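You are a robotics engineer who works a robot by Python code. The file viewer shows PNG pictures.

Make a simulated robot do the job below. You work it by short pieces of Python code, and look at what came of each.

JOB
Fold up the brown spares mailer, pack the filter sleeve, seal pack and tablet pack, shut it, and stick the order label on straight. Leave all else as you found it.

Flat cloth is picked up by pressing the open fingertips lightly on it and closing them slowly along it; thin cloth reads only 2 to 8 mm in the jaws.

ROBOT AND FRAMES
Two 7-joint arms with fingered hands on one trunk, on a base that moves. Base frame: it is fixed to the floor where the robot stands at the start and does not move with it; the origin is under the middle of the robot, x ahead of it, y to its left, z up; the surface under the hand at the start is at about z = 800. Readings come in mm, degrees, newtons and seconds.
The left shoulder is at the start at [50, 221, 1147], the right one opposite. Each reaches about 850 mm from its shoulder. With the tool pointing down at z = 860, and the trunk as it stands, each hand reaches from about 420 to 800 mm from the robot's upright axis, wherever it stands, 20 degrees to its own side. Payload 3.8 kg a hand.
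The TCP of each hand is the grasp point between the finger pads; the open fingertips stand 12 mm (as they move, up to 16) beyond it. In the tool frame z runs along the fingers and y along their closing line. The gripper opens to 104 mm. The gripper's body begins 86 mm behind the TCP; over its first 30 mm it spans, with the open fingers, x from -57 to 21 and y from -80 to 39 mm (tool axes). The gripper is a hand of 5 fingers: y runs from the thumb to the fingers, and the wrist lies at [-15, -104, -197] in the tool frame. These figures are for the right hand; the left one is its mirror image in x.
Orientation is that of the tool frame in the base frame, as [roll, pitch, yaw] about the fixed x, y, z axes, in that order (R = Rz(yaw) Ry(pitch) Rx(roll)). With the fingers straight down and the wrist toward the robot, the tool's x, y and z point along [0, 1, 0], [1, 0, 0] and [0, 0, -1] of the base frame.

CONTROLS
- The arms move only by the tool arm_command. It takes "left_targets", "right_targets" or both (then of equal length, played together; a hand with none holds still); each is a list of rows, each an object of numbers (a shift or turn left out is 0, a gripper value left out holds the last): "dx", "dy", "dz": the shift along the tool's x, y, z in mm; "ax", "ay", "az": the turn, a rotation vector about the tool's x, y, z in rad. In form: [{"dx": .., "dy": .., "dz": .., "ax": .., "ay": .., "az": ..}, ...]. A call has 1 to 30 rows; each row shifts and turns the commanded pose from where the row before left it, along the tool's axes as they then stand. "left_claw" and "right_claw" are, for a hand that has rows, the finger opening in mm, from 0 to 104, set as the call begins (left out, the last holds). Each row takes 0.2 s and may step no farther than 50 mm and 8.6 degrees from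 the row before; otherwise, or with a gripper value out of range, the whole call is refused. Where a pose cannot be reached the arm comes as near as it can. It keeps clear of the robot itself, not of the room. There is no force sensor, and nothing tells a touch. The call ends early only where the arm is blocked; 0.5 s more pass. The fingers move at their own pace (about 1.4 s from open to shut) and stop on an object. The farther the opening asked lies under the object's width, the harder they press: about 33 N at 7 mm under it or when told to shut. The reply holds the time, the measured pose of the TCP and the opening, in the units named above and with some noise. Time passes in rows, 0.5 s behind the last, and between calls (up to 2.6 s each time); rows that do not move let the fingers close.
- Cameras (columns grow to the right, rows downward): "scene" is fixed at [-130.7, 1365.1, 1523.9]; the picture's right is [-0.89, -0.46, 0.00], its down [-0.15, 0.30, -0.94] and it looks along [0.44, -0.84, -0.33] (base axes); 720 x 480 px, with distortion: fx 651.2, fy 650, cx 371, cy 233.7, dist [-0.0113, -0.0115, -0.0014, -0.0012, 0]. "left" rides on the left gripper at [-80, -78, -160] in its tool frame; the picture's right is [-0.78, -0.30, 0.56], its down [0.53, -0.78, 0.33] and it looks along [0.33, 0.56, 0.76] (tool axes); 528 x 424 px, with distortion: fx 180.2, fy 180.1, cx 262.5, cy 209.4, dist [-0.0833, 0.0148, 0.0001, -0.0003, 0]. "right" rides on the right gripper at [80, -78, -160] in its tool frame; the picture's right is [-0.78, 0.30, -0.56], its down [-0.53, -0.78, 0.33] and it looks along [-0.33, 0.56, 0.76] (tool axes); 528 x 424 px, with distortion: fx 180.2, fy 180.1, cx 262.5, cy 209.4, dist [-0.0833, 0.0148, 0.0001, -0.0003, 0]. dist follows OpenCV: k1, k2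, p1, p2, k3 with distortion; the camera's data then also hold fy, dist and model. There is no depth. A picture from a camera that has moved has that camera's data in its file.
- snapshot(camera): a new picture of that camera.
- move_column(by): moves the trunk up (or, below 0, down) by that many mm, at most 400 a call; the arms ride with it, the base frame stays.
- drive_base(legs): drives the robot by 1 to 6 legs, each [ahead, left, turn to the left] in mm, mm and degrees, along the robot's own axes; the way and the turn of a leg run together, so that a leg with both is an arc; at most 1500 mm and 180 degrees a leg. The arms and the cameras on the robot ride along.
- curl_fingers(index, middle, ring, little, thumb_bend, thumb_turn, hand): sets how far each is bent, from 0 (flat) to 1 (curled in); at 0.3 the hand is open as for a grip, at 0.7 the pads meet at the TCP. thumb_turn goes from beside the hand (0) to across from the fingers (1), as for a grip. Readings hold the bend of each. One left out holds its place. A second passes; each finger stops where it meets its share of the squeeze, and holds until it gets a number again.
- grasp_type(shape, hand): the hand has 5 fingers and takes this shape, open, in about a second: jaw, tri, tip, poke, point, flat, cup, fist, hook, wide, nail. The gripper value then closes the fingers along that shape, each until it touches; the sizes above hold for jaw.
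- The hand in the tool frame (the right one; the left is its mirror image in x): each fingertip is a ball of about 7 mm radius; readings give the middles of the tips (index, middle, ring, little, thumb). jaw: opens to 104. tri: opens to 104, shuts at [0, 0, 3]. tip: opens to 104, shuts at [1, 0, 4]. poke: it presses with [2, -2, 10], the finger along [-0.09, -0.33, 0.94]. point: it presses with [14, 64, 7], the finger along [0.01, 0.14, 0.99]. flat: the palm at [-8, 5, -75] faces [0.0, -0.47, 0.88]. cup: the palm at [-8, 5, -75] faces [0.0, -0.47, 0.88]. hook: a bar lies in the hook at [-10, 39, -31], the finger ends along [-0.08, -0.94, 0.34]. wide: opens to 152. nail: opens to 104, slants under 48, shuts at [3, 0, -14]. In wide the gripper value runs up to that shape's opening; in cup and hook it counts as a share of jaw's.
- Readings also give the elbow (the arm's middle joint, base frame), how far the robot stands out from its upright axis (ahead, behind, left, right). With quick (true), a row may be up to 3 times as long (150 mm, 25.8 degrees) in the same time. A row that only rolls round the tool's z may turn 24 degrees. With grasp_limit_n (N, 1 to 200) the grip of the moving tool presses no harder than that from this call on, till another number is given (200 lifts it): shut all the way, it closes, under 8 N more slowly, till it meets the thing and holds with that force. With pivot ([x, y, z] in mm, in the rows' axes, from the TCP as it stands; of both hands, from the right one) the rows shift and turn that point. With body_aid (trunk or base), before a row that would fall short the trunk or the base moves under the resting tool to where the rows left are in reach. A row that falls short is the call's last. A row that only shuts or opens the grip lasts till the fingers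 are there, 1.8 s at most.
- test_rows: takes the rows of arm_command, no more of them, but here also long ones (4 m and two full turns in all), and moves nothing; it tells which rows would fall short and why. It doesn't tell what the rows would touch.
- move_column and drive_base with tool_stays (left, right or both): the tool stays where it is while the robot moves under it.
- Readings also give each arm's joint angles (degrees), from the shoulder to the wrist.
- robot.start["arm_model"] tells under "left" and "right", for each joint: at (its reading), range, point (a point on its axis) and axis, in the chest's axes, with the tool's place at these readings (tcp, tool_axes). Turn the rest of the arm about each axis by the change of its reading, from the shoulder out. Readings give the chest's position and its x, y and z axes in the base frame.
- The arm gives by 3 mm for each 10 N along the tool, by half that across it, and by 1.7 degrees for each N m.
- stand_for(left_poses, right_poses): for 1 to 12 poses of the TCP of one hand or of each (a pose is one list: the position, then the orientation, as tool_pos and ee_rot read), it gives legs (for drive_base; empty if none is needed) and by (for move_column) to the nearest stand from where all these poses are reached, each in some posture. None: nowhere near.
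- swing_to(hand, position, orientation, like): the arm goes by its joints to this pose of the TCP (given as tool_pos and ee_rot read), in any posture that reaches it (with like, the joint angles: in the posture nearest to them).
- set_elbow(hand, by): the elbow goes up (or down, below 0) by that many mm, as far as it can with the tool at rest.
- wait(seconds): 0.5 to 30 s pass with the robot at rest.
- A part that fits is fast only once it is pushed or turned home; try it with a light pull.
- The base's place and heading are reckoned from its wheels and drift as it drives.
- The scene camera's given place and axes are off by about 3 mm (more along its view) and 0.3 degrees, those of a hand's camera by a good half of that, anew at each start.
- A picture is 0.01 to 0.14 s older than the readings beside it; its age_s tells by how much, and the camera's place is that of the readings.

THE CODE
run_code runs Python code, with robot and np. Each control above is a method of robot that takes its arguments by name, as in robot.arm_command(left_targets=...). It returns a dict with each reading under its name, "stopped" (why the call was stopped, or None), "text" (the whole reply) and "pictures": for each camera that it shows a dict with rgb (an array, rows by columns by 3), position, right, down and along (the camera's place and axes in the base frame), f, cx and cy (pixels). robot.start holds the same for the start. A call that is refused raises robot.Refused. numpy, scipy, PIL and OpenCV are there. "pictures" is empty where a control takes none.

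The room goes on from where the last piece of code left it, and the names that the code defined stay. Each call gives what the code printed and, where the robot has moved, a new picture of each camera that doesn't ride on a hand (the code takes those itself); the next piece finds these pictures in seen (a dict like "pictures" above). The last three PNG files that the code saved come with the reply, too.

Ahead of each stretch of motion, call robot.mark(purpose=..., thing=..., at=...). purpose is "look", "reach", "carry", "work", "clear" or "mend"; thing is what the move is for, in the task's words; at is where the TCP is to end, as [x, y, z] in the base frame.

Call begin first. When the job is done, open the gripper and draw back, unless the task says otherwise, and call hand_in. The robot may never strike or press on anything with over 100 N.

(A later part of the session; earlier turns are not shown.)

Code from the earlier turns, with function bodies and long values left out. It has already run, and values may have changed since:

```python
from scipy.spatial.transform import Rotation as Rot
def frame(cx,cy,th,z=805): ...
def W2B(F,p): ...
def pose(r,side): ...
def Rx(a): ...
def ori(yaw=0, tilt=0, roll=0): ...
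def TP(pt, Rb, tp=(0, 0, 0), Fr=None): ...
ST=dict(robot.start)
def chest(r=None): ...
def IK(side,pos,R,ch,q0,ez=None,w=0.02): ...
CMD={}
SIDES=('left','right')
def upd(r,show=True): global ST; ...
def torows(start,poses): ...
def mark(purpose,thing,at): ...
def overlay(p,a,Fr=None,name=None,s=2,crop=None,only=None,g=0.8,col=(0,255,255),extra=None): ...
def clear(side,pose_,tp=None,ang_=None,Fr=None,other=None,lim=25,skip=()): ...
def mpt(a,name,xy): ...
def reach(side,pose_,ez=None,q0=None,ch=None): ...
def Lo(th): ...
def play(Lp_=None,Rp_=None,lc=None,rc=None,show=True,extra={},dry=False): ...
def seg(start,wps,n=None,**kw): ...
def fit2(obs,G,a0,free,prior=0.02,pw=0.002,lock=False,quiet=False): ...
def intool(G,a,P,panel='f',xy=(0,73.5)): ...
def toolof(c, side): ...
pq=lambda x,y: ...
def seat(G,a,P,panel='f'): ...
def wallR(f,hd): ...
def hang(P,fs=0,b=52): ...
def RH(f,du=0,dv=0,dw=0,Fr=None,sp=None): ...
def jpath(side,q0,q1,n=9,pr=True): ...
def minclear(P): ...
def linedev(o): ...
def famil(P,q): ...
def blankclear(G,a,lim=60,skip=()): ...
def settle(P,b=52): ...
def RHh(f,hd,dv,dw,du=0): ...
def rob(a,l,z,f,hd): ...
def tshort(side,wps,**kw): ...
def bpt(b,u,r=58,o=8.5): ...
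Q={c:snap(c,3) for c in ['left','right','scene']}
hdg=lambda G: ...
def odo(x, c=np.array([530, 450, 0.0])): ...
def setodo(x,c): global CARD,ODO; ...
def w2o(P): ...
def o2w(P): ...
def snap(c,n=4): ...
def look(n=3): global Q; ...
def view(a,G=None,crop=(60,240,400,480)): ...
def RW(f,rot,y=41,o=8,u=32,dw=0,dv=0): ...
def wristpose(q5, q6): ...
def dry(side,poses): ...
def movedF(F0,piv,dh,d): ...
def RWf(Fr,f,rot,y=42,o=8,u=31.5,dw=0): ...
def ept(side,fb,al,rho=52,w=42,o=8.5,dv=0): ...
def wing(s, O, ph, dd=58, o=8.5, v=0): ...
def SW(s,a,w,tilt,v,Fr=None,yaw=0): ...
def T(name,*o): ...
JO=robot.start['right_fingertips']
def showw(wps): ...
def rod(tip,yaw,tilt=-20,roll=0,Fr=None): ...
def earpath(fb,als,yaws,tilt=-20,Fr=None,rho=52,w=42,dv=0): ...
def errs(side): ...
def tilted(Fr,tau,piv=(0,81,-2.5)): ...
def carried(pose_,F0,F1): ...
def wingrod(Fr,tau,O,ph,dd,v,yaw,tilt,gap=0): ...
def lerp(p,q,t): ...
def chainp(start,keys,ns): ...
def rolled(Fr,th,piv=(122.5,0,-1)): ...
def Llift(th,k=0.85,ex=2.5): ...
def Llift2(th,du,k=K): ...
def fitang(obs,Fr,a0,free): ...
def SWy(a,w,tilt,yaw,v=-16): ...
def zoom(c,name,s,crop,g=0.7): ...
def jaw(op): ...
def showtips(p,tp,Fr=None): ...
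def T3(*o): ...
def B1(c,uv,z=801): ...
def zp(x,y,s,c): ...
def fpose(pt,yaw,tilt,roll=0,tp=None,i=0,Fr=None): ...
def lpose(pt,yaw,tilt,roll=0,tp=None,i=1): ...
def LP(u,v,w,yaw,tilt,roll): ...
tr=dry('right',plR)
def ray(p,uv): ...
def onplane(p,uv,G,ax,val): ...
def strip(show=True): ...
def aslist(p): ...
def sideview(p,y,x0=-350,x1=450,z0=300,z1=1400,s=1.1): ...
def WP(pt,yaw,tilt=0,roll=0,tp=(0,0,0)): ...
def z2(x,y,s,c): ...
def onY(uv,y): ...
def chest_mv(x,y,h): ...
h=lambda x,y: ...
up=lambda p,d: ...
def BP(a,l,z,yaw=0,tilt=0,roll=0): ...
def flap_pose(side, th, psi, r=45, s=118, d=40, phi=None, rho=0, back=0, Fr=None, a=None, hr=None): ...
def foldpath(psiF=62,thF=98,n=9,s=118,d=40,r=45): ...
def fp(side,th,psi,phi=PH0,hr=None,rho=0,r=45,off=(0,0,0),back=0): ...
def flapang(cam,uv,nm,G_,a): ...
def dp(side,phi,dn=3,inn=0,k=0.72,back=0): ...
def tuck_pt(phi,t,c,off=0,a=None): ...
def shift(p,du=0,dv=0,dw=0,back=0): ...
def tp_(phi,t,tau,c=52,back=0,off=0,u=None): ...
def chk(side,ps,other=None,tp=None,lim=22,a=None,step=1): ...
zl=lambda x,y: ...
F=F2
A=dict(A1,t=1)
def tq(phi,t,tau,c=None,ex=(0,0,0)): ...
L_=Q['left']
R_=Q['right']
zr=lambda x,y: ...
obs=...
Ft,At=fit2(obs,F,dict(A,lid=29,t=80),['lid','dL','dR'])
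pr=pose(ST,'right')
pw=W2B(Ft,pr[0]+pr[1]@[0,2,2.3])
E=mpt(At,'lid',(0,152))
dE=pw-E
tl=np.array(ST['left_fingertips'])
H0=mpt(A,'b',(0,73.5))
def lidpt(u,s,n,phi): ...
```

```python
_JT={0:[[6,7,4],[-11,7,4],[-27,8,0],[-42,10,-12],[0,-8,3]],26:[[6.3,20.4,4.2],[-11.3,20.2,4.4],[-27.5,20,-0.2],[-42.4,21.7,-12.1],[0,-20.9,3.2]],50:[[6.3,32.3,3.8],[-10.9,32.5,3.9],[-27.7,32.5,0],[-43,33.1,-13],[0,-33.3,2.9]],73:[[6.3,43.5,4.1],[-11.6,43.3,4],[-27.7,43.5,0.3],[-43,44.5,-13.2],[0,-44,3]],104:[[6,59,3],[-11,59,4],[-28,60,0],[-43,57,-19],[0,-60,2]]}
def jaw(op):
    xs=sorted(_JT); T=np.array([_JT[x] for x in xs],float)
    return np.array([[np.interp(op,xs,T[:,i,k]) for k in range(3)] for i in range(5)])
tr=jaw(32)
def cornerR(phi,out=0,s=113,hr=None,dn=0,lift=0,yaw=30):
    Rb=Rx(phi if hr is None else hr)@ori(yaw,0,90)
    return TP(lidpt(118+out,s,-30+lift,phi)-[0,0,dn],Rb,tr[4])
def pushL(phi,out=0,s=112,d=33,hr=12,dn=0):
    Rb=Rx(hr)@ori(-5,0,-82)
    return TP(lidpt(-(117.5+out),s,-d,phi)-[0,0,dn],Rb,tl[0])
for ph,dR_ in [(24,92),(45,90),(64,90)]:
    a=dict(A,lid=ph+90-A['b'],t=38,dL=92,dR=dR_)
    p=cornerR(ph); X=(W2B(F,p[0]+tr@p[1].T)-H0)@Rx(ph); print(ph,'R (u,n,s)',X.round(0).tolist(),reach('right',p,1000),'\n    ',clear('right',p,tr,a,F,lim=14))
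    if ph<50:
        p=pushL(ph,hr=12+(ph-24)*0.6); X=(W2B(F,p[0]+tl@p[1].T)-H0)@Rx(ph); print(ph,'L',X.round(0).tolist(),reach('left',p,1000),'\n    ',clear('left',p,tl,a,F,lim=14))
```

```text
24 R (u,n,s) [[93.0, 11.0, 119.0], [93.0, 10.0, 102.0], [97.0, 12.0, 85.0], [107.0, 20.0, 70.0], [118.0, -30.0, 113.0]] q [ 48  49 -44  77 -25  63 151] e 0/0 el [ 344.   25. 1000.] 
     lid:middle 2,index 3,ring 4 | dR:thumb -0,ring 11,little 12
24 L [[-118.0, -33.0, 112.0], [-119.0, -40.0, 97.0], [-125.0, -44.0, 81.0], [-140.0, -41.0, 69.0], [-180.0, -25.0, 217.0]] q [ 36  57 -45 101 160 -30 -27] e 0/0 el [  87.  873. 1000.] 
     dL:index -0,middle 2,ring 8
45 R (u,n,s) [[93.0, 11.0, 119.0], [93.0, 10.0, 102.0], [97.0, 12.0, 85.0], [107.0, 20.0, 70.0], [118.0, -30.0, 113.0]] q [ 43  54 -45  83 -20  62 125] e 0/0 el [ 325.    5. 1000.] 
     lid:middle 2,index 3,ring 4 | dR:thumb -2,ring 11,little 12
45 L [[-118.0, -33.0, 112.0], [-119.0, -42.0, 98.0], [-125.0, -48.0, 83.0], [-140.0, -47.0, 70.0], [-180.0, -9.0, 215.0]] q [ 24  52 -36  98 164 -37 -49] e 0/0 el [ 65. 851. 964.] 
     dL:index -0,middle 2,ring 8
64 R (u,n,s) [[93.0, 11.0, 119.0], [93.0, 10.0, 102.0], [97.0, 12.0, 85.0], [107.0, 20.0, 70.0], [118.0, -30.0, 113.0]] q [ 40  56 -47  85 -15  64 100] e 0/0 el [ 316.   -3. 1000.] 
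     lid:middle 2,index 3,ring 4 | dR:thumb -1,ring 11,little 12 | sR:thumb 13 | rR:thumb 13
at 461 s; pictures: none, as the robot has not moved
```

```python
tr=jaw(30)
def cornerR(phi,out=0,s=112,hr=None,dn=0,lift=0,yaw=30,r=58):
    Rb=Rx(phi if hr is None else hr)@ori(yaw,0,r)
    return TP(lidpt(118+out,s,-29+lift,phi)-[0,0,dn],Rb,tr[4])
def pushL(phi,out=0,s=112,d=33,hr=None,dn=0,r=66):
    Rb=Rx(8+(phi-24)*0.5 if hr is None else hr)@ori(-5,0,-r)
    return TP(lidpt(-(117.5+out),s,-d,phi)-[0,0,dn],Rb,tl[0])
qq=np.array([70,60,-50,100,100,-50,40.])
for ph,dR_ in [(24,92),(45,90),(64,90)]:
    a=dict(A,lid=ph+90-A['b'],t=38,dL=92,dR=dR_)
    p=cornerR(ph); X=(W2B(F,p[0]+tr@p[1].T)-H0)@Rx(ph); print(ph,'R (u,n,s)',X.round(0).tolist(),reach('right',p,1020,qq),'\n    ',clear('right',p,tr,a,F,lim=14))
    if ph<50:
        p=pushL(ph); X=(W2B(F,p[0]+tl@p[1].T)-H0)@Rx(ph); print(ph,'L',X.round(0).tolist(),reach('left',p,1020),'\n    ',clear('left',p,tl,a,F,lim=14))
```

```text
24 R (u,n,s) [[92.0, 8.0, 117.0], [100.0, 13.0, 102.0], [111.0, 19.0, 90.0], [126.0, 29.0, 84.0], [118.0, -29.0, 112.0]] q [ 42  59 -33 101 119 -47 -13] e 0/0 el [ 318.  -15. 1020.] 
     lid:index 0,middle 5,ring 11 | dR:thumb -0,middle 9,ring 11
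24 L [[-118.0, -33.0, 112.0], [-124.0, -40.0, 98.0], [-134.0, -44.0, 85.0], [-151.0, -41.0, 76.0], [-149.0, -16.0, 229.0]] q [ 39  61 -42 109 118 -27  12] e 0/0 el [  82.  884. 1020.] 
     dL:index -0,middle 6
45 R (u,n,s) [[92.0, 8.0, 117.0], [100.0, 13.0, 102.0], [111.0, 19.0, 90.0], [126.0, 29.0, 84.0], [118.0, -29.0, 112.0]] q [ 23  65 -25 112 133 -31 -46] e 0/0 el [ 272.  -45. 1020.] 
     lid:index 0,middle 5,ring 11 | dR:thumb -1,middle 9,ring 11
45 L [[-118.0, -33.0, 112.0], [-124.0, -42.0, 100.0], [-134.0, -49.0, 88.0], [-151.0, -47.0, 79.0], [-149.0, 5.0, 224.0]] q [ 31  64 -44 111 150 -19 -32] e 0/0 el [  57.  886. 1020.] 
     dL:index -0,middle 6
64 R (u,n,s) [[92.0, 8.0, 117.0], [100.0, 13.0, 102.0], [111.0, 19.0, 90.0], [126.0, 29.0, 84.0], [118.0, -29.0, 112.0]] q [ 11  67 -25 114 164 -27 -99] e 0/0 el [ 247.  -55. 1019.] 
     lid:index 0,middle 5,ring 11 | dR:thumb -2,middle 9,ring 11
at 461 s; pictures: none, as the robot has not moved
```

```python
def cornerR(phi,out=0,s=117,hr=None,dn=0,lift=0,yaw=30,r=58,tips_=None):
    t=tr if tips_ is None else tips_
    Rb=Rx(24+(phi-24)*0.45 if hr is None else hr)@ori(yaw,0,r)
    du=(Rb@(t[4]-t[0]))[0]
    return TP(lidpt(118+out-du,s,8.5+lift,phi)-[0,0,dn],Rb,t[0])
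def pushL(phi,out=0,s=112,d=33,hr=None,dn=0,r=66):
    Rb=Rx(2+(phi-24)*0.3 if hr is None else hr)@ori(-14,0,-r)
    return TP(lidpt(-(117.5+out),s,-d,phi)-[0,0,dn],Rb,tl[0])
aR=dict(A,lid=25+90-A['b'],t=40,dL=80,dR=78)
preLp=pushL(25,out=28)
sL_=seg(CMD['left'],[shift(CMD['left'],-25,22,10),TP((-150,85,120),Rx(0)@ori(-20,0,-64),tl[0]),preLp],n=9)
chk('left',sL_,None,tl,lim=14,a=aR); print(dry('left',sL_+[pushL(25),pushL(48)]))
ease=[tq(35,54,82),tq(31,53,81),tq(29,50,80)]
mark('mend','dust flaps',pushL(25)[0].round().tolist())
play(sL_[:3],ease)
play(sL_[3:],[ease[-1]],rc=40)
print(ST['right_fingertips'])
look(3); L_=Q['left'];R_=Q['right']
overlay(L_,aR,F,'l.png',2,g=0.7); overlay(R_,aR,F,'r.png',3,(0,150,380,424),g=0.5)
```

```text
1 [-47.  90.  62.] [ 63  22 -54  51 120 -60 -12] 0 el 997 b:index 9,middle 10 | lid:index 11
2 [-70. 100.  72.] [ 65  22 -53  47 121 -63 -13] 0 el 1006 
3 [-96.  92.  85.] [ 63  28 -52  53 122 -62 -10] 0 el 1005 b:middle 12 | lid:middle 12
4 [-122.   85.   98.] [ 62  33 -51  59 123 -62  -8] 0 el 1006 b:middle 10,ring 10 | bL:ring 10,middle 12 | lid:middle 11 | dL:middle 11 | sL:ring 12,middle 13
5 [-148.   78.  111.] [ 60  37 -49  63 124 -62  -6] 0 el 1009 
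6 [-159.   60.  124.] [ 57  43 -48  71 125 -59  -3] 0 el 1010 
7 [-157.   34.  137.] [ 52  50 -46  83 126 -53   1] 0 el 1013 
8 [-155.    7.  150.] [ 48  57 -45  94 128 -47   4] 0 el 1021 
9 [-154.   -7.  157.] [ 46  60 -44  99 129 -44   5] 0 el 1028 
every row is in reach
left box [-91.4  93.3  86.1] err [4.5 0.8 1.3] aerr [ 0.2  0.1 -0.3] w 107.2 elbow [244.2, 788.3, 1004.1] q [ 64.  28. -53.  54. 123. -62. -10.]
right box [-36.5 -44.5 215.6] err [ 2.1 -1.9 -2.2] aerr [ 0.3 -0.1  0.2] w 3.5 elbow [337.5, 126.6, 927.3] q [ 45.  28. -82. 122. -76. -84.  80.]
left box [-152.7   -7.6  157. ] err [ 1.4 -1.1  0.1] aerr [-0.1  0.1  0.1] w 107.2 elbow [98.0, 883.9, 1026.1] q [ 46.  60. -44.  99. 129. -44.   5.]
right box [-36.3 -44.  215.3] err [ 2.3 -1.4 -2.5] aerr [0.3 0.  0.1] w 41.1 elbow [337.5, 126.6, 927.3] q [ 45.  28. -82. 122. -76. -84.  80.]
[[6.0, 28.3, 4.2], [-11.6, 28.1, 3.6], [-28.2, 28.1, -0.6], [-41.7, 29.2, -12.2], [0.1, -27.8, 2.8]]
at 463 s; pictures: scene, l.png, r.png
```

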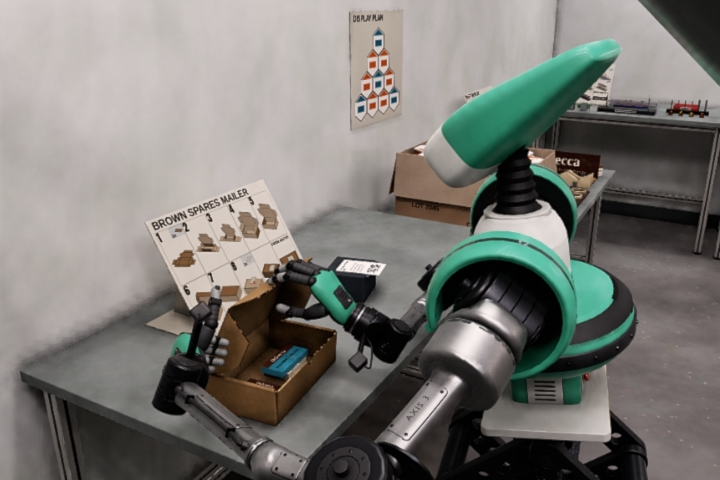

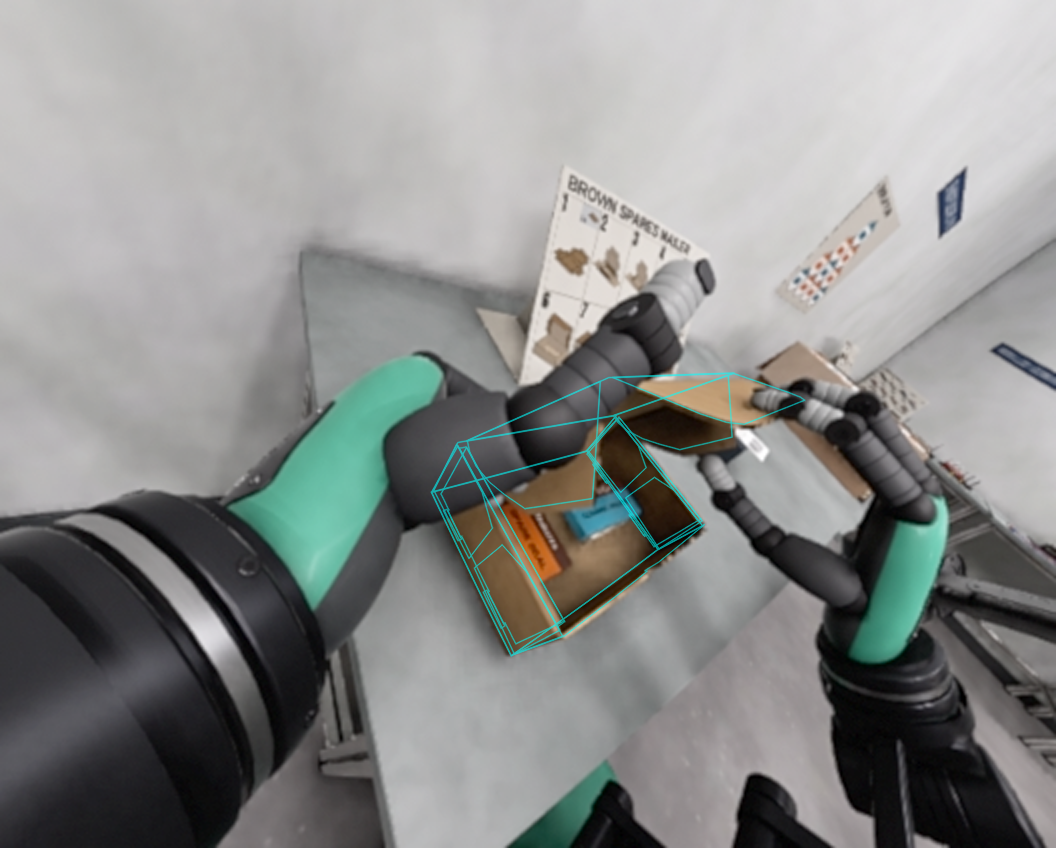

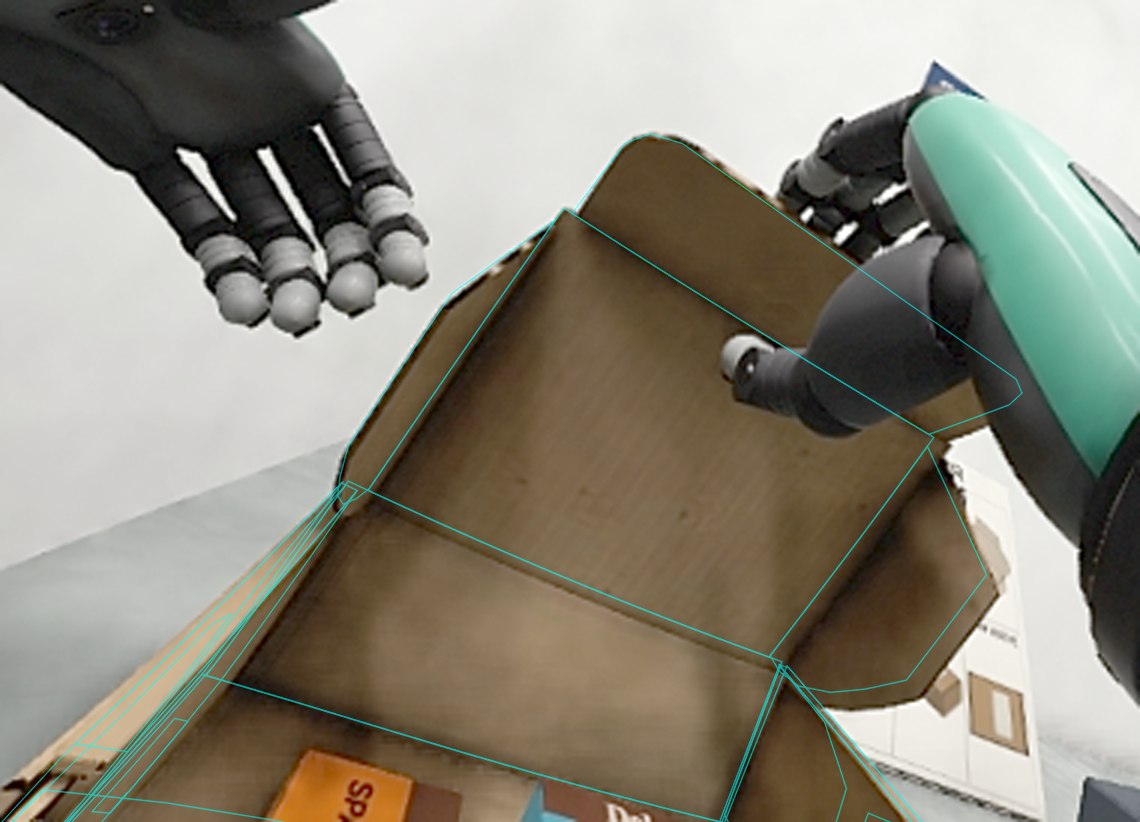

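```python
A=aR
preRc=cornerR(25,out=40,lift=8)
u1=shift(CMD['right'],0,0,8,40)
u2=TP((70,-95,262),ori(5,42,15),(0,0,0))
u3=TP((160,-25,232),Rx(22)@ori(20,0,45),(0,0,0))
sR_=seg(CMD['right'],[u1,u2,u3,preRc],n=14)
chk('right',sR_,[CMD['left']],jaw(40),lim=22); t=dry('right',sR_+[cornerR(25),cornerR(45),cornerR(64)]); print(t)
print([ (round(np.linalg.norm([r['dx'],r['dy'],r['dz']])),round(float(np.degrees(np.linalg.norm([r['ax'],r['ay'],r['az']]))),1)) for r in torows(CMD['right'],sR_)])
```

```text
1 [-38. -64. 226.] [ 44  27 -83 125 -77 -86  76] 0 el 924 t:index 9,middle 9,ring 12
2 [-24. -84. 236.] [ 42  28 -82 133 -73 -88  73] 0 el 922 
3 [ -3. -86. 242.] [ 41  32 -77 141 -63 -89  71] 0 el 925 
4 [ 19. -89. 248.] [ 31  28 -67 144 -59 -86  66] 12 el 900 
5 [ 41. -91. 254.] [ 14  12 -53 144 -60 -77  51] 31 el 857 
6 [ 62. -94. 260.] [ -1 -19 -45 144 -60 -69  23] 46 el 875 
7 [ 81. -86. 258.] [ 21 -23 -23 144 -29 -94   7] 54 el 891 
8 [ 98. -73. 253.] [  26  -23    5  144    8 -101   -5] 42 el 896 t:middle 16,index 20
9 [115. -60. 247.] [  25  -18   14  144   25 -102   -4] 19 el 883 t:index 15,middle 16
10 [132. -47. 241.] [  26  -18   21  143   33 -105   -6] 0 el 884 t:index 17
11 [149. -34. 236.] [  33  -14   28  133   42 -112   -6] 0 el 894 
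12 [158. -14. 222.] [  38  -11   32  121   48 -114   -9] 0 el 903 
13 [152.  18. 192.] [  41   -9   33  106   52 -112  -15] 0 el 911 lid:index 18 | dR:index 18
14 [149.  34. 177.] [  43   -7   34   97   53 -112  -19] 0 el 917 lid:index 20 | dR:index 20
right hand would fall short: row 4, 5, 6, 7, 8, 9, 10, 11, 12, 13, 14, 15, 16, 17 (row 4: joint 4 at its end (1 is at the shoulder); short b
[(23, 0.0), (26, 5.0), (23, 8.6), (23, 8.6), (23, 8.6), (23, 8.6), (20, 7.9), (22, 8.6), (22, 8.6), (22, 8.6), (22, 8.6), (26, 8.5), (44, 8.6), (22, 4.3)]
at 463 s; pictures: scene
```

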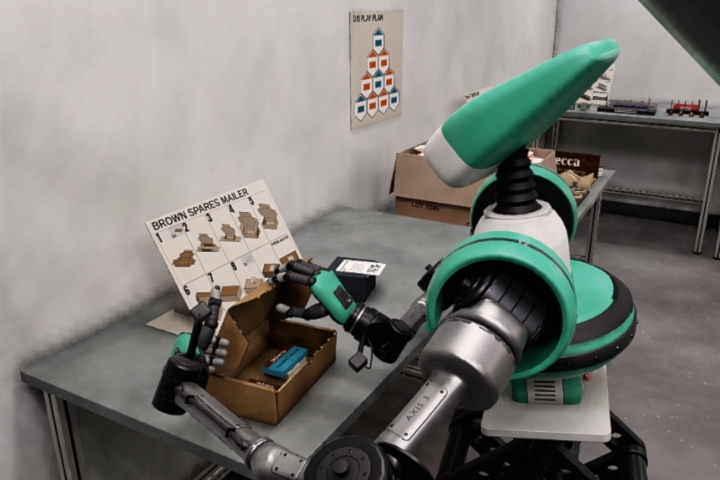

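```python
u1=shift(CMD['right'],0,0,8,32)
u2=TP((-25,-62,285),ori(2,48,5),(0,0,0))
u3=TP((90,5,280),ori(12,22,22),(0,0,0))
u4=TP((160,25,225),Rx(20)@ori(25,0,48),(0,0,0))
sR_=seg(CMD['right'],[u1,u2,u3,u4,preRc],n=17)
def chk(side,ps,other=None,tp=None,lim=22,a=None,step=1,ez=None):
    q=np.array(ST[side+'_joint angles'])
    for i,p in enumerate(ps):
        q,e,a_,el,wr=IK(side,*p,chest(),q,ez,w=0.02)
        if i%step==0 or i==len(ps)-1: print(i+1,W2B(F,p[0]).round(0),q.round(0).astype(int),round(e),'el',W2B(F,el).round(0),clear(side,p,tp,a or A,F,other=(other[min(i,len(other)-1)],None) if other else None,lim=lim))
chk('right',sR_,[CMD['left']],jaw(40),lim=22); print(robot.test_rows(right_targets=torows(CMD['right'],sR_+[cornerR(25),cornerR(45),cornerR(64)]))['text'].split('\n')[0])
print([ (round(np.linalg.norm([r['dx'],r['dy'],r['dz']])),round(float(np.degrees(np.linalg.norm([r['ax'],r['ay'],r['az']]))),1)) for r in torows(CMD['right'],sR_)])
```

```text
1 [-38. -61. 226.] [ 44  27 -83 125 -77 -86  77] 0 el [ 318. -264.  122.] t:index 6,middle 6,ring 10
2 [-36. -72. 239.] [ 44  26 -81 130 -72 -87  71] 0 el [ 314. -265.  118.] 
3 [-33. -70. 250.] [ 44  24 -76 134 -63 -89  66] 0 el [ 304. -262.  117.] 
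4 [-30. -67. 262.] [ 44  21 -71 137 -53 -92  60] 0 el [ 288. -258.  116.] 
5 [-28. -64. 274.] [ 44  16 -65 139 -44 -97  55] 0 el [ 268. -252.  116.] 
6 [-23. -61. 285.] [  45   12  -58  139  -36 -101   50] 0 el [ 247. -246.  118.] 
7 [  1. -47. 284.] [ 42  15 -47 142 -22 -98  48] 0 el [ 265. -255.  113.] 
8 [ 25. -33. 283.] [ 40  16 -35 143  -8 -96  45] 0 el [ 277. -263.  109.] t:thumb 18
9 [ 49. -19. 282.] [ 38  16 -23 142   6 -95  42] 0 el [ 284. -267.  108.] t:thumb 17
10 [ 73.  -5. 281.] [ 38  16 -13 138  19 -96  37] 0 el [ 286. -265.  110.] t:thumb 22
11 [ 95.   6. 276.] [ 38  16  -5 133  30 -96  32] 0 el [ 289. -266.  110.] 
12 [111.  11. 264.] [ 35  15   3 130  41 -93  25] 0 el [ 292. -278.  102.] t:thumb 16
13 [127.  16. 251.] [ 33  15   9 124  51 -92  17] 0 el [ 294. -284.   99.] t:thumb 21
14 [143.  20. 239.] [ 34  15  13 117  60 -93  10] 0 el [ 295. -284.   99.] 
15 [159.  25. 226.] [ 35  15  16 109  68 -95   3] 0 el [ 298. -279.  103.] 
16 [153.  31. 194.] [ 34  13  17 102  72 -94  -6] 0 el [ 288. -283.   98.] 
17 [149.  34. 177.] [ 34  12  17  97  75 -94 -11] 0 el [ 283. -284.   96.] lid:index 20 | dR:index 20
every row is in reach
[(19, 0.0), (18, 4.5), (12, 7.2), (12, 7.2), (12, 7.2), (12, 7.2), (28, 7.2), (28, 7.2), (28, 7.2), (28, 7.2), (25, 6.8), (21, 7.2), (21, 7.2), (21, 7.2), (21, 7.2), (33, 7.2), (18, 3.6)]
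at 463 s; pictures: scene
```

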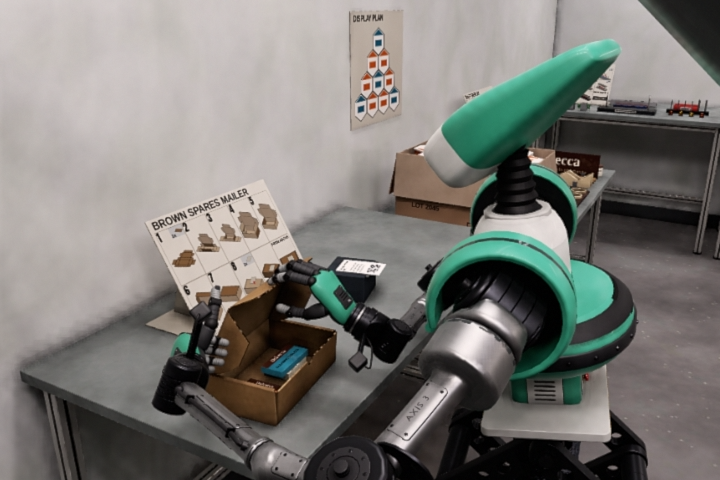

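```python
mark('reach','right dust flap',cornerR(25)[0].round().tolist())
play(None,sR_[:4],show=False); play(None,sR_[4:],rc=30)
print(ST['right_fingertips'])
look(3); L_=Q['left'];R_=Q['right']
overlay(L_,A,F,'l.png',4,(200,160,440,340),g=0.7); overlay(R_,A,F,'r.png',4,(60,170,330,400),g=0.6)
```

```text
left box [-152.8   -6.4  157.6] err [1.3 0.2 0.7] aerr [-0.2 -0.2 -0.1] w 107.0 elbow [101.1, 886.6, 1030.2] q [ 48.  61. -46.  99. 130. -44.   4.]
right box [148.4  34.  178.6] err [-0.4 -0.2  1.6] aerr [-0.   0.   0.1] w 28.5 elbow [309.4, 143.2, 900.5] q [ 33.  15.  15.  97.  78. -92. -10.]
[[5.9, 22.1, 5.5], [-10.6, 21.8, 5.2], [-27.9, 22.1, 0.2], [-41.7, 24.8, -12.4], [-0.1, -23.1, 3.3]]
at 468 s; pictures: scene, l.png, r.png
```

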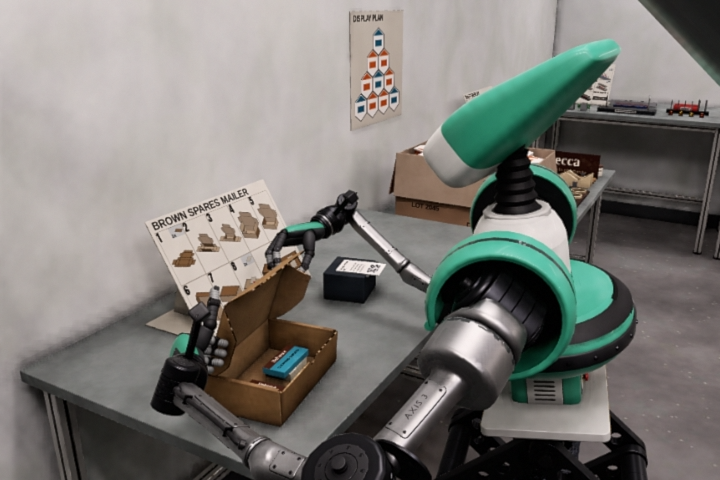

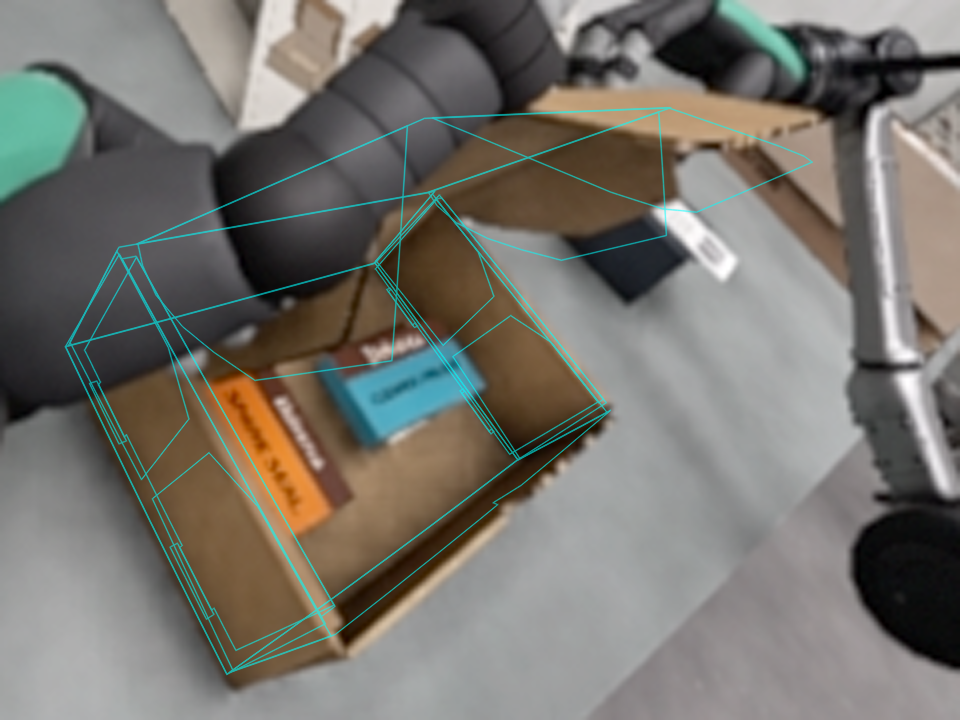

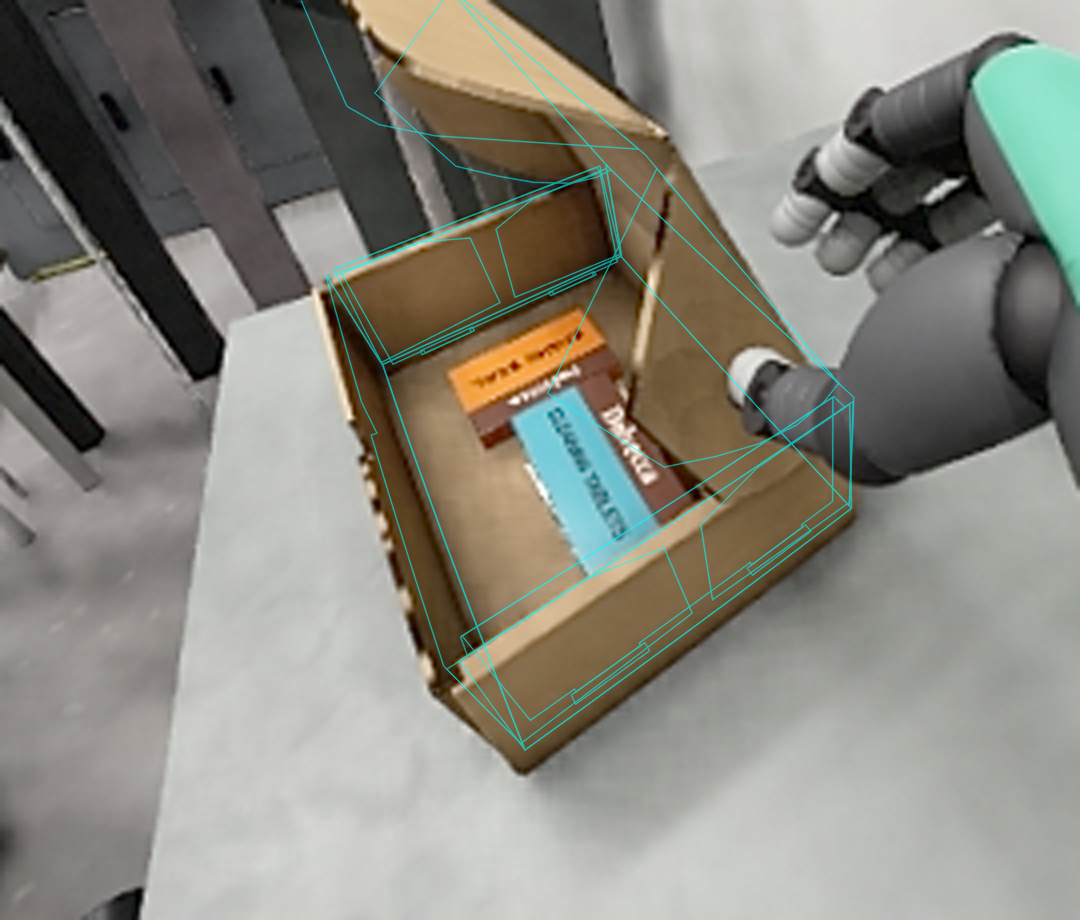

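```python
zl=lambda x,y:z2(x,y,4,(200,160)); zr=lambda x,y:z2(x,y,4,(60,170))
obs=[(L_,zl(348,657),'f',(-120,73.5)),(L_,zl(612,415),'f',(120,73.5)),(L_,zl(232,690),'base',(-123,-80,-1.5)),(L_,zl(345,345),'dL',(126,63)),(L_,zl(222,372),'dL',(66,63)),(L_,zl(680,200),'dR',(126,63)),(L_,zl(590,235),'dR',(66,63)),
(R_,zr(430,690),'f',(120,73.5)),(R_,zr(314,290),'f',(-120,73.5)),(R_,zr(524,775),'base',(123,-80,-1.5)),(R_,zr(858,515),'base',(123,80,-1.5)),(R_,zr(668,135),'lid',(111,152)),(R_,zr(630,412),'dR',(126,63)),(R_,zr(718,497),'dR',(66,63)),(R_,zr(380,70),'dL',(126,63)),(R_,zr(368,32),'t',(90,68))]
F1,A1=fit2(obs[:-1],F,A,['lid','dL','dR'],lock=True); print(hdg(F1),W2B(F,F1['O']).round(1),A1['b']+A1['lid']-90)
for t in (33,):
    A1['t']=t
    overlay(L_,A1,F1,'l.png',4,(200,160,440,340),g=0.7); overlay(R_,A1,F1,'r.png',4,(60,140,330,400),g=0.6)
print(ST['left_fingertips'])
print(clear('left',pose(ST,'left'),None,A1,F1,lim=20)); print(clear('right',pose(ST,'right'),None,A1,F1,lim=20))
```

```text
O [542.5 480.5 802.9] rot [-0.1 -0.1  0.5] {'lid': 24.2, 'dL': 59.0, 'dR': 54.1} res [ 1.  -2.9  1.4 -0.2  1.6 -0.1  2.7 -1.5 -0.7  0.7  0.3  0.1 -2.1 -0.5  1.3 -1.2  0.4 -1.7 -1.4  0.1 -1.   1.  -1.3  1.5 -1.2 -0.7  2.6 -0.7 -0.8 -1.9]
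9.539601646710743 [ 3.4 -4.6 -0.1] 21.496570347124702
[[-6.1, 11.7, 4.4], [10.8, 9.7, 4.3], [27.4, 8.2, 0.9], [41.3, 12.3, -12.1], [-100.4, -5.8, -71.4]]
dL:index 5,middle 8,ring 15
lid:index 13 | dR:thumb 13,index 13
at 468 s; pictures: l.png, r.png
```

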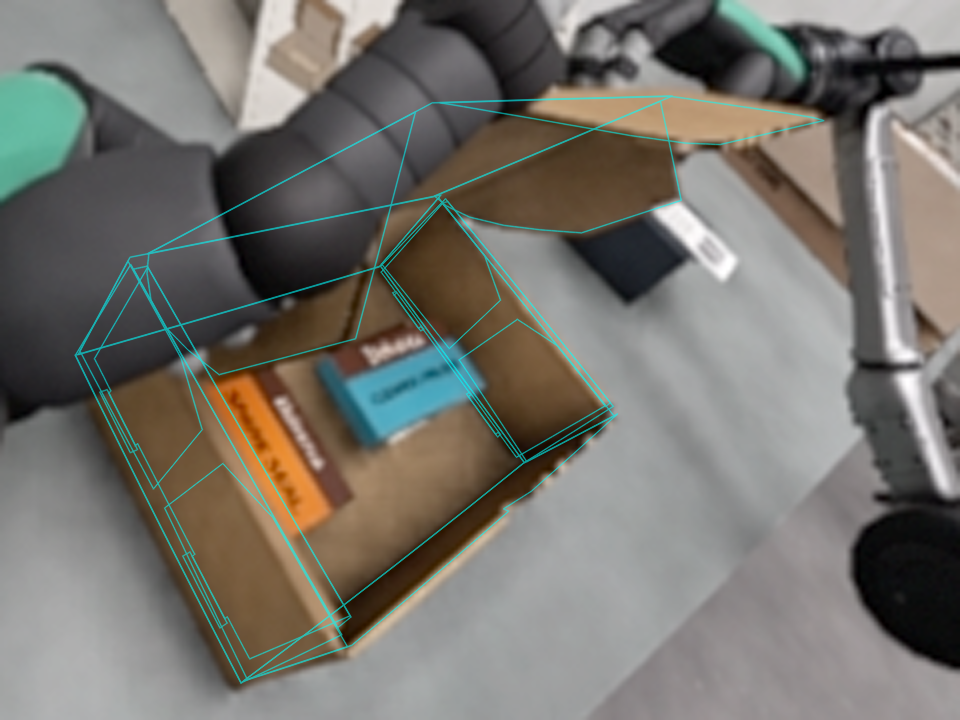

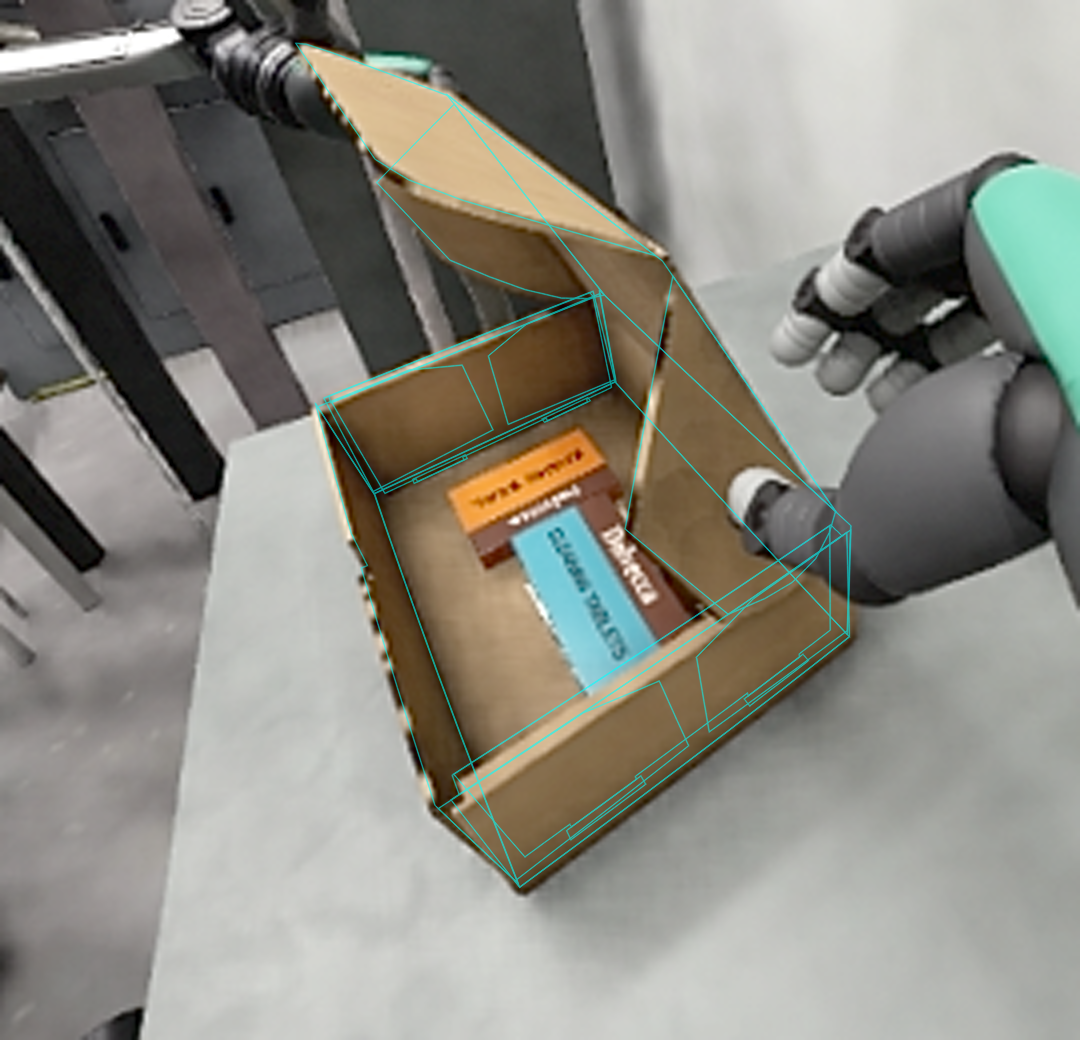

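```python
F=frame(F1['O'][0],F1['O'][1],hdg(F1),803); A=dict(A1); H0=mpt(A,'b',(0,73.5)); ph0=21.5
tl=np.array(ST['left_fingertips']); tr=jaw(37)+[0,0,0.6]
mark('work','dust flaps',cornerR(ph0,out=-2,lift=10,hr=24)[0].round().tolist())
r=robot.set_elbow(hand='right',by=75); upd(r,False); print(ST['right_elbow'])
outs=[24,17,10,4,-1,-2.5]
sR_=[cornerR(ph0,out=o+1,lift=10,hr=24,s=115) for o in outs[:-1]]+[cornerR(ph0,out=-2.5,lift=10,hr=24,s=115)]
sL_=[pushL(ph0,out=o,d=26,hr=2) for o in outs]
for k in (0,-1):
    a=dict(A,dL=59 if k==0 else 95,dR=54 if k==0 else 95)
    print(clear('left',sL_[k],tl,a,F,lim=12),'||',clear('right',sR_[k],tr,a,F,lim=12),((W2B(F,sR_[k][0]+tr@sR_[k][1].T)-H0)@Rx(ph0)).round(0).tolist())
play(sL_,sR_,rc=38)
print(ST['right_fingertips'],ST['left_fingertips'])
A2=dict(A,dL=93,dR=93,lid=A['lid']-3)
look(3); L_=Q['left'];R_=Q['right']
overlay(L_,A2,F,'l.png',4,(200,160,440,340),g=0.7); overlay(R_,A2,F,'r.png',4,(60,140,330,400),g=0.6)
```

```text
[305.1, 5.4, 975.6]
dL:index 5,middle 8 || lid:index 11 | dR:thumb 3,index 11 [[113.0, 19.0, 115.0], [121.0, 24.0, 100.0], [132.0, 30.0, 89.0], [147.0, 41.0, 83.0], [143.0, -25.0, 108.0]]
lid:index 7 | dL:index -2,middle 6 || lid:index 10 | dR:thumb -2 [[86.0, 18.0, 115.0], [94.0, 24.0, 100.0], [104.0, 30.0, 89.0], [120.0, 41.0, 83.0], [115.0, -25.0, 108.0]]
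left box [-126.1   11.   165.6] err [-1.9  3.9  1.6] aerr [ 0.2 -0.1  0.1] w 105.9 elbow [119.1, 880.2, 1025.3] q [ 51.  57. -49.  99. 125. -40.  10.]
right box [107.9  41.7 176.5] err [ 3.1  0.7 -0.4] aerr [ 0.1 -0.1  0.4] w 39.9 elbow [319.2, 26.0, 969.6] q [ 35.  45. -16.  98. 105. -60.  -8.]
[[6.4, 26.0, 3.8], [-10.6, 26.2, 4.2], [-27.4, 27.2, -0.1], [-42.4, 28.0, -11.6], [-0.9, -29.1, 3.3]] [[-4.8, 8.5, 2.2], [10.8, 9.7, 4.3], [27.4, 8.2, 0.9], [41.3, 12.3, -12.1], [-100.4, -5.8, -71.4]]
at 471 s; pictures: scene, l.png, r.png
```

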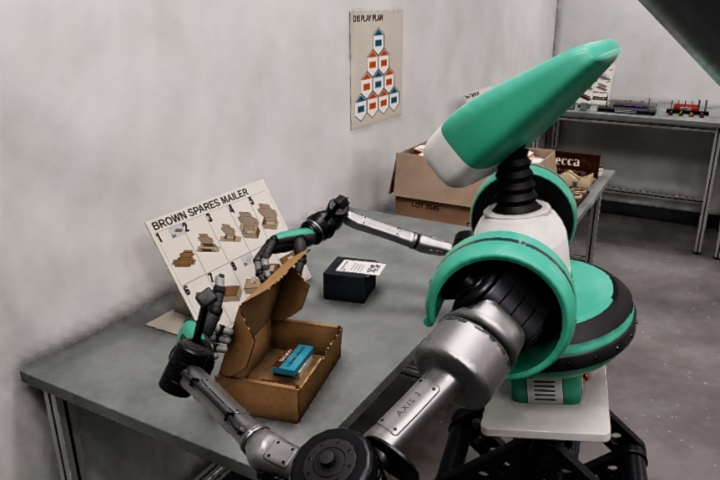

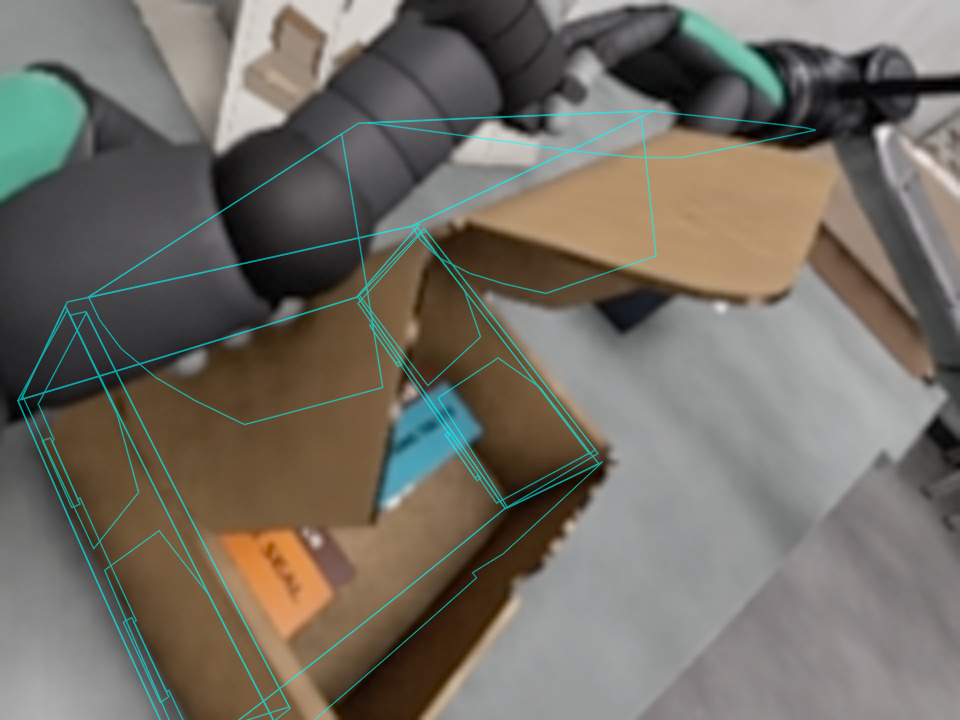

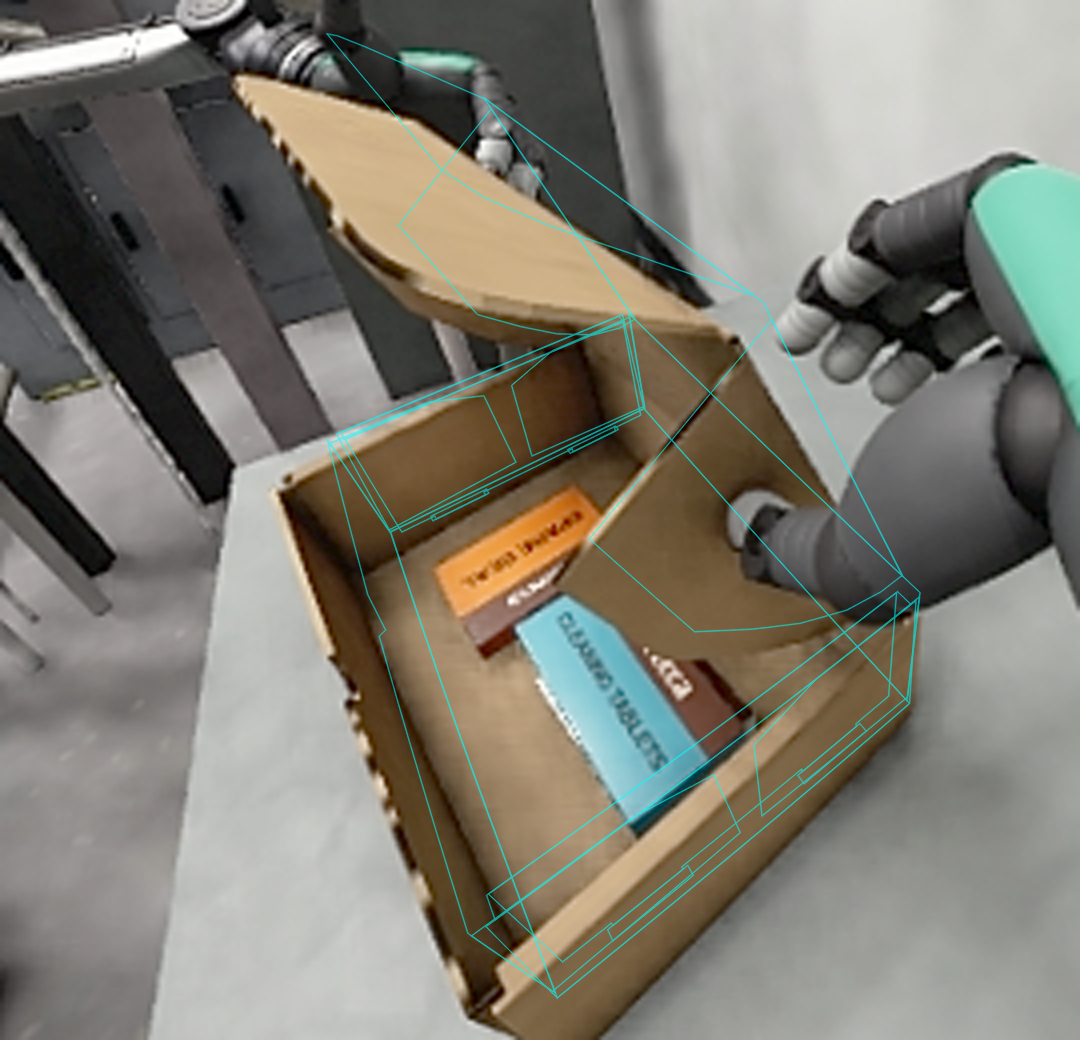

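```python
zl=lambda x,y:z2(x,y,4,(200,160)); zr=lambda x,y:z2(x,y,4,(60,140))
obs=[(L_,zl(612,458),'f',(120,73.5)),(L_,zl(375,525),'dL',(126,63)),(L_,zl(208,528),'dL',(66,63)),(L_,zl(455,222),'lid',(-111,152)),(L_,zl(520,590),'f',(-11,73.5)),
(R_,zr(470,1015),'f',(120,73.5)),(R_,zr(274,492),'f',(-120,73.5)),(R_,zr(912,718),'base',(123,80,-1.5)),(R_,zr(737,340),'lid',(111,152)),(R_,zr(558,585),'dR',(126,63)),(R_,zr(648,660),'dR',(66,63)),(R_,zr(412,120),'lid',(-111,152)),(R_,zr(602,425),'base',(-114,77,1.5)),(R_,zr(238,77),'t',(-90,68))]
F1,A1=fit2(obs,F,A2,['lid','dL','dR','t'],lock=True); print(hdg(F1),W2B(F,F1['O']).round(1),A1['b']+A1['lid']-90)
overlay(L_,A1,F1,'l.png',4,(180,160,440,380),g=0.7); overlay(R_,A1,F1,'r.png',4,(60,140,330,410),g=0.6); zoom('scene','s.png',6,(170,230,350,430),0.6)
ph=A1['b']+A1['lid']-90
for s in SIDES:
    p=pose(ST,s); print(s,((W2B(F1,p[0]+np.array(ST[s+'_fingertips'])@p[1].T)-H0)@Rx(ph)).round(0).tolist(),clear(s,p,None,A1,F1,lim=12))
```

```text
O [527.6 468.5 803. ] rot [ 0.  -0.1  5.5] {'lid': 23.3, 'dL': 56.6, 'dR': 99.2, 't': 34.5} res [ 1.9  0.2 -0.3 -2.   0.7 -0.4 -0.7  1.2  0.9  1.8 -0.  -0.1 -1.2 -0.9 -1.1 -0.6 -0.3  0.4  0.4 -0.4  7.  -0.4  0.1  1.1  1.5  2.8 -1.6 -0.3]
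15.07127569769529 [  9.4 -16.6  -0. ] 20.59129411748296
left [[-126.0, 1.0, 102.0], [-129.0, -1.0, 87.0], [-139.0, -4.0, 73.0], [-154.0, 3.0, 63.0], [-158.0, 35.0, 214.0]] lid:index 7,middle 10 | dL:index 5,middle 7
right [[86.0, 26.0, 112.0], [95.0, 30.0, 98.0], [106.0, 37.0, 87.0], [122.0, 46.0, 81.0], [114.0, -22.0, 104.0]] dR:thumb -2
at 471 s; pictures: l.png, r.png, s.png
```

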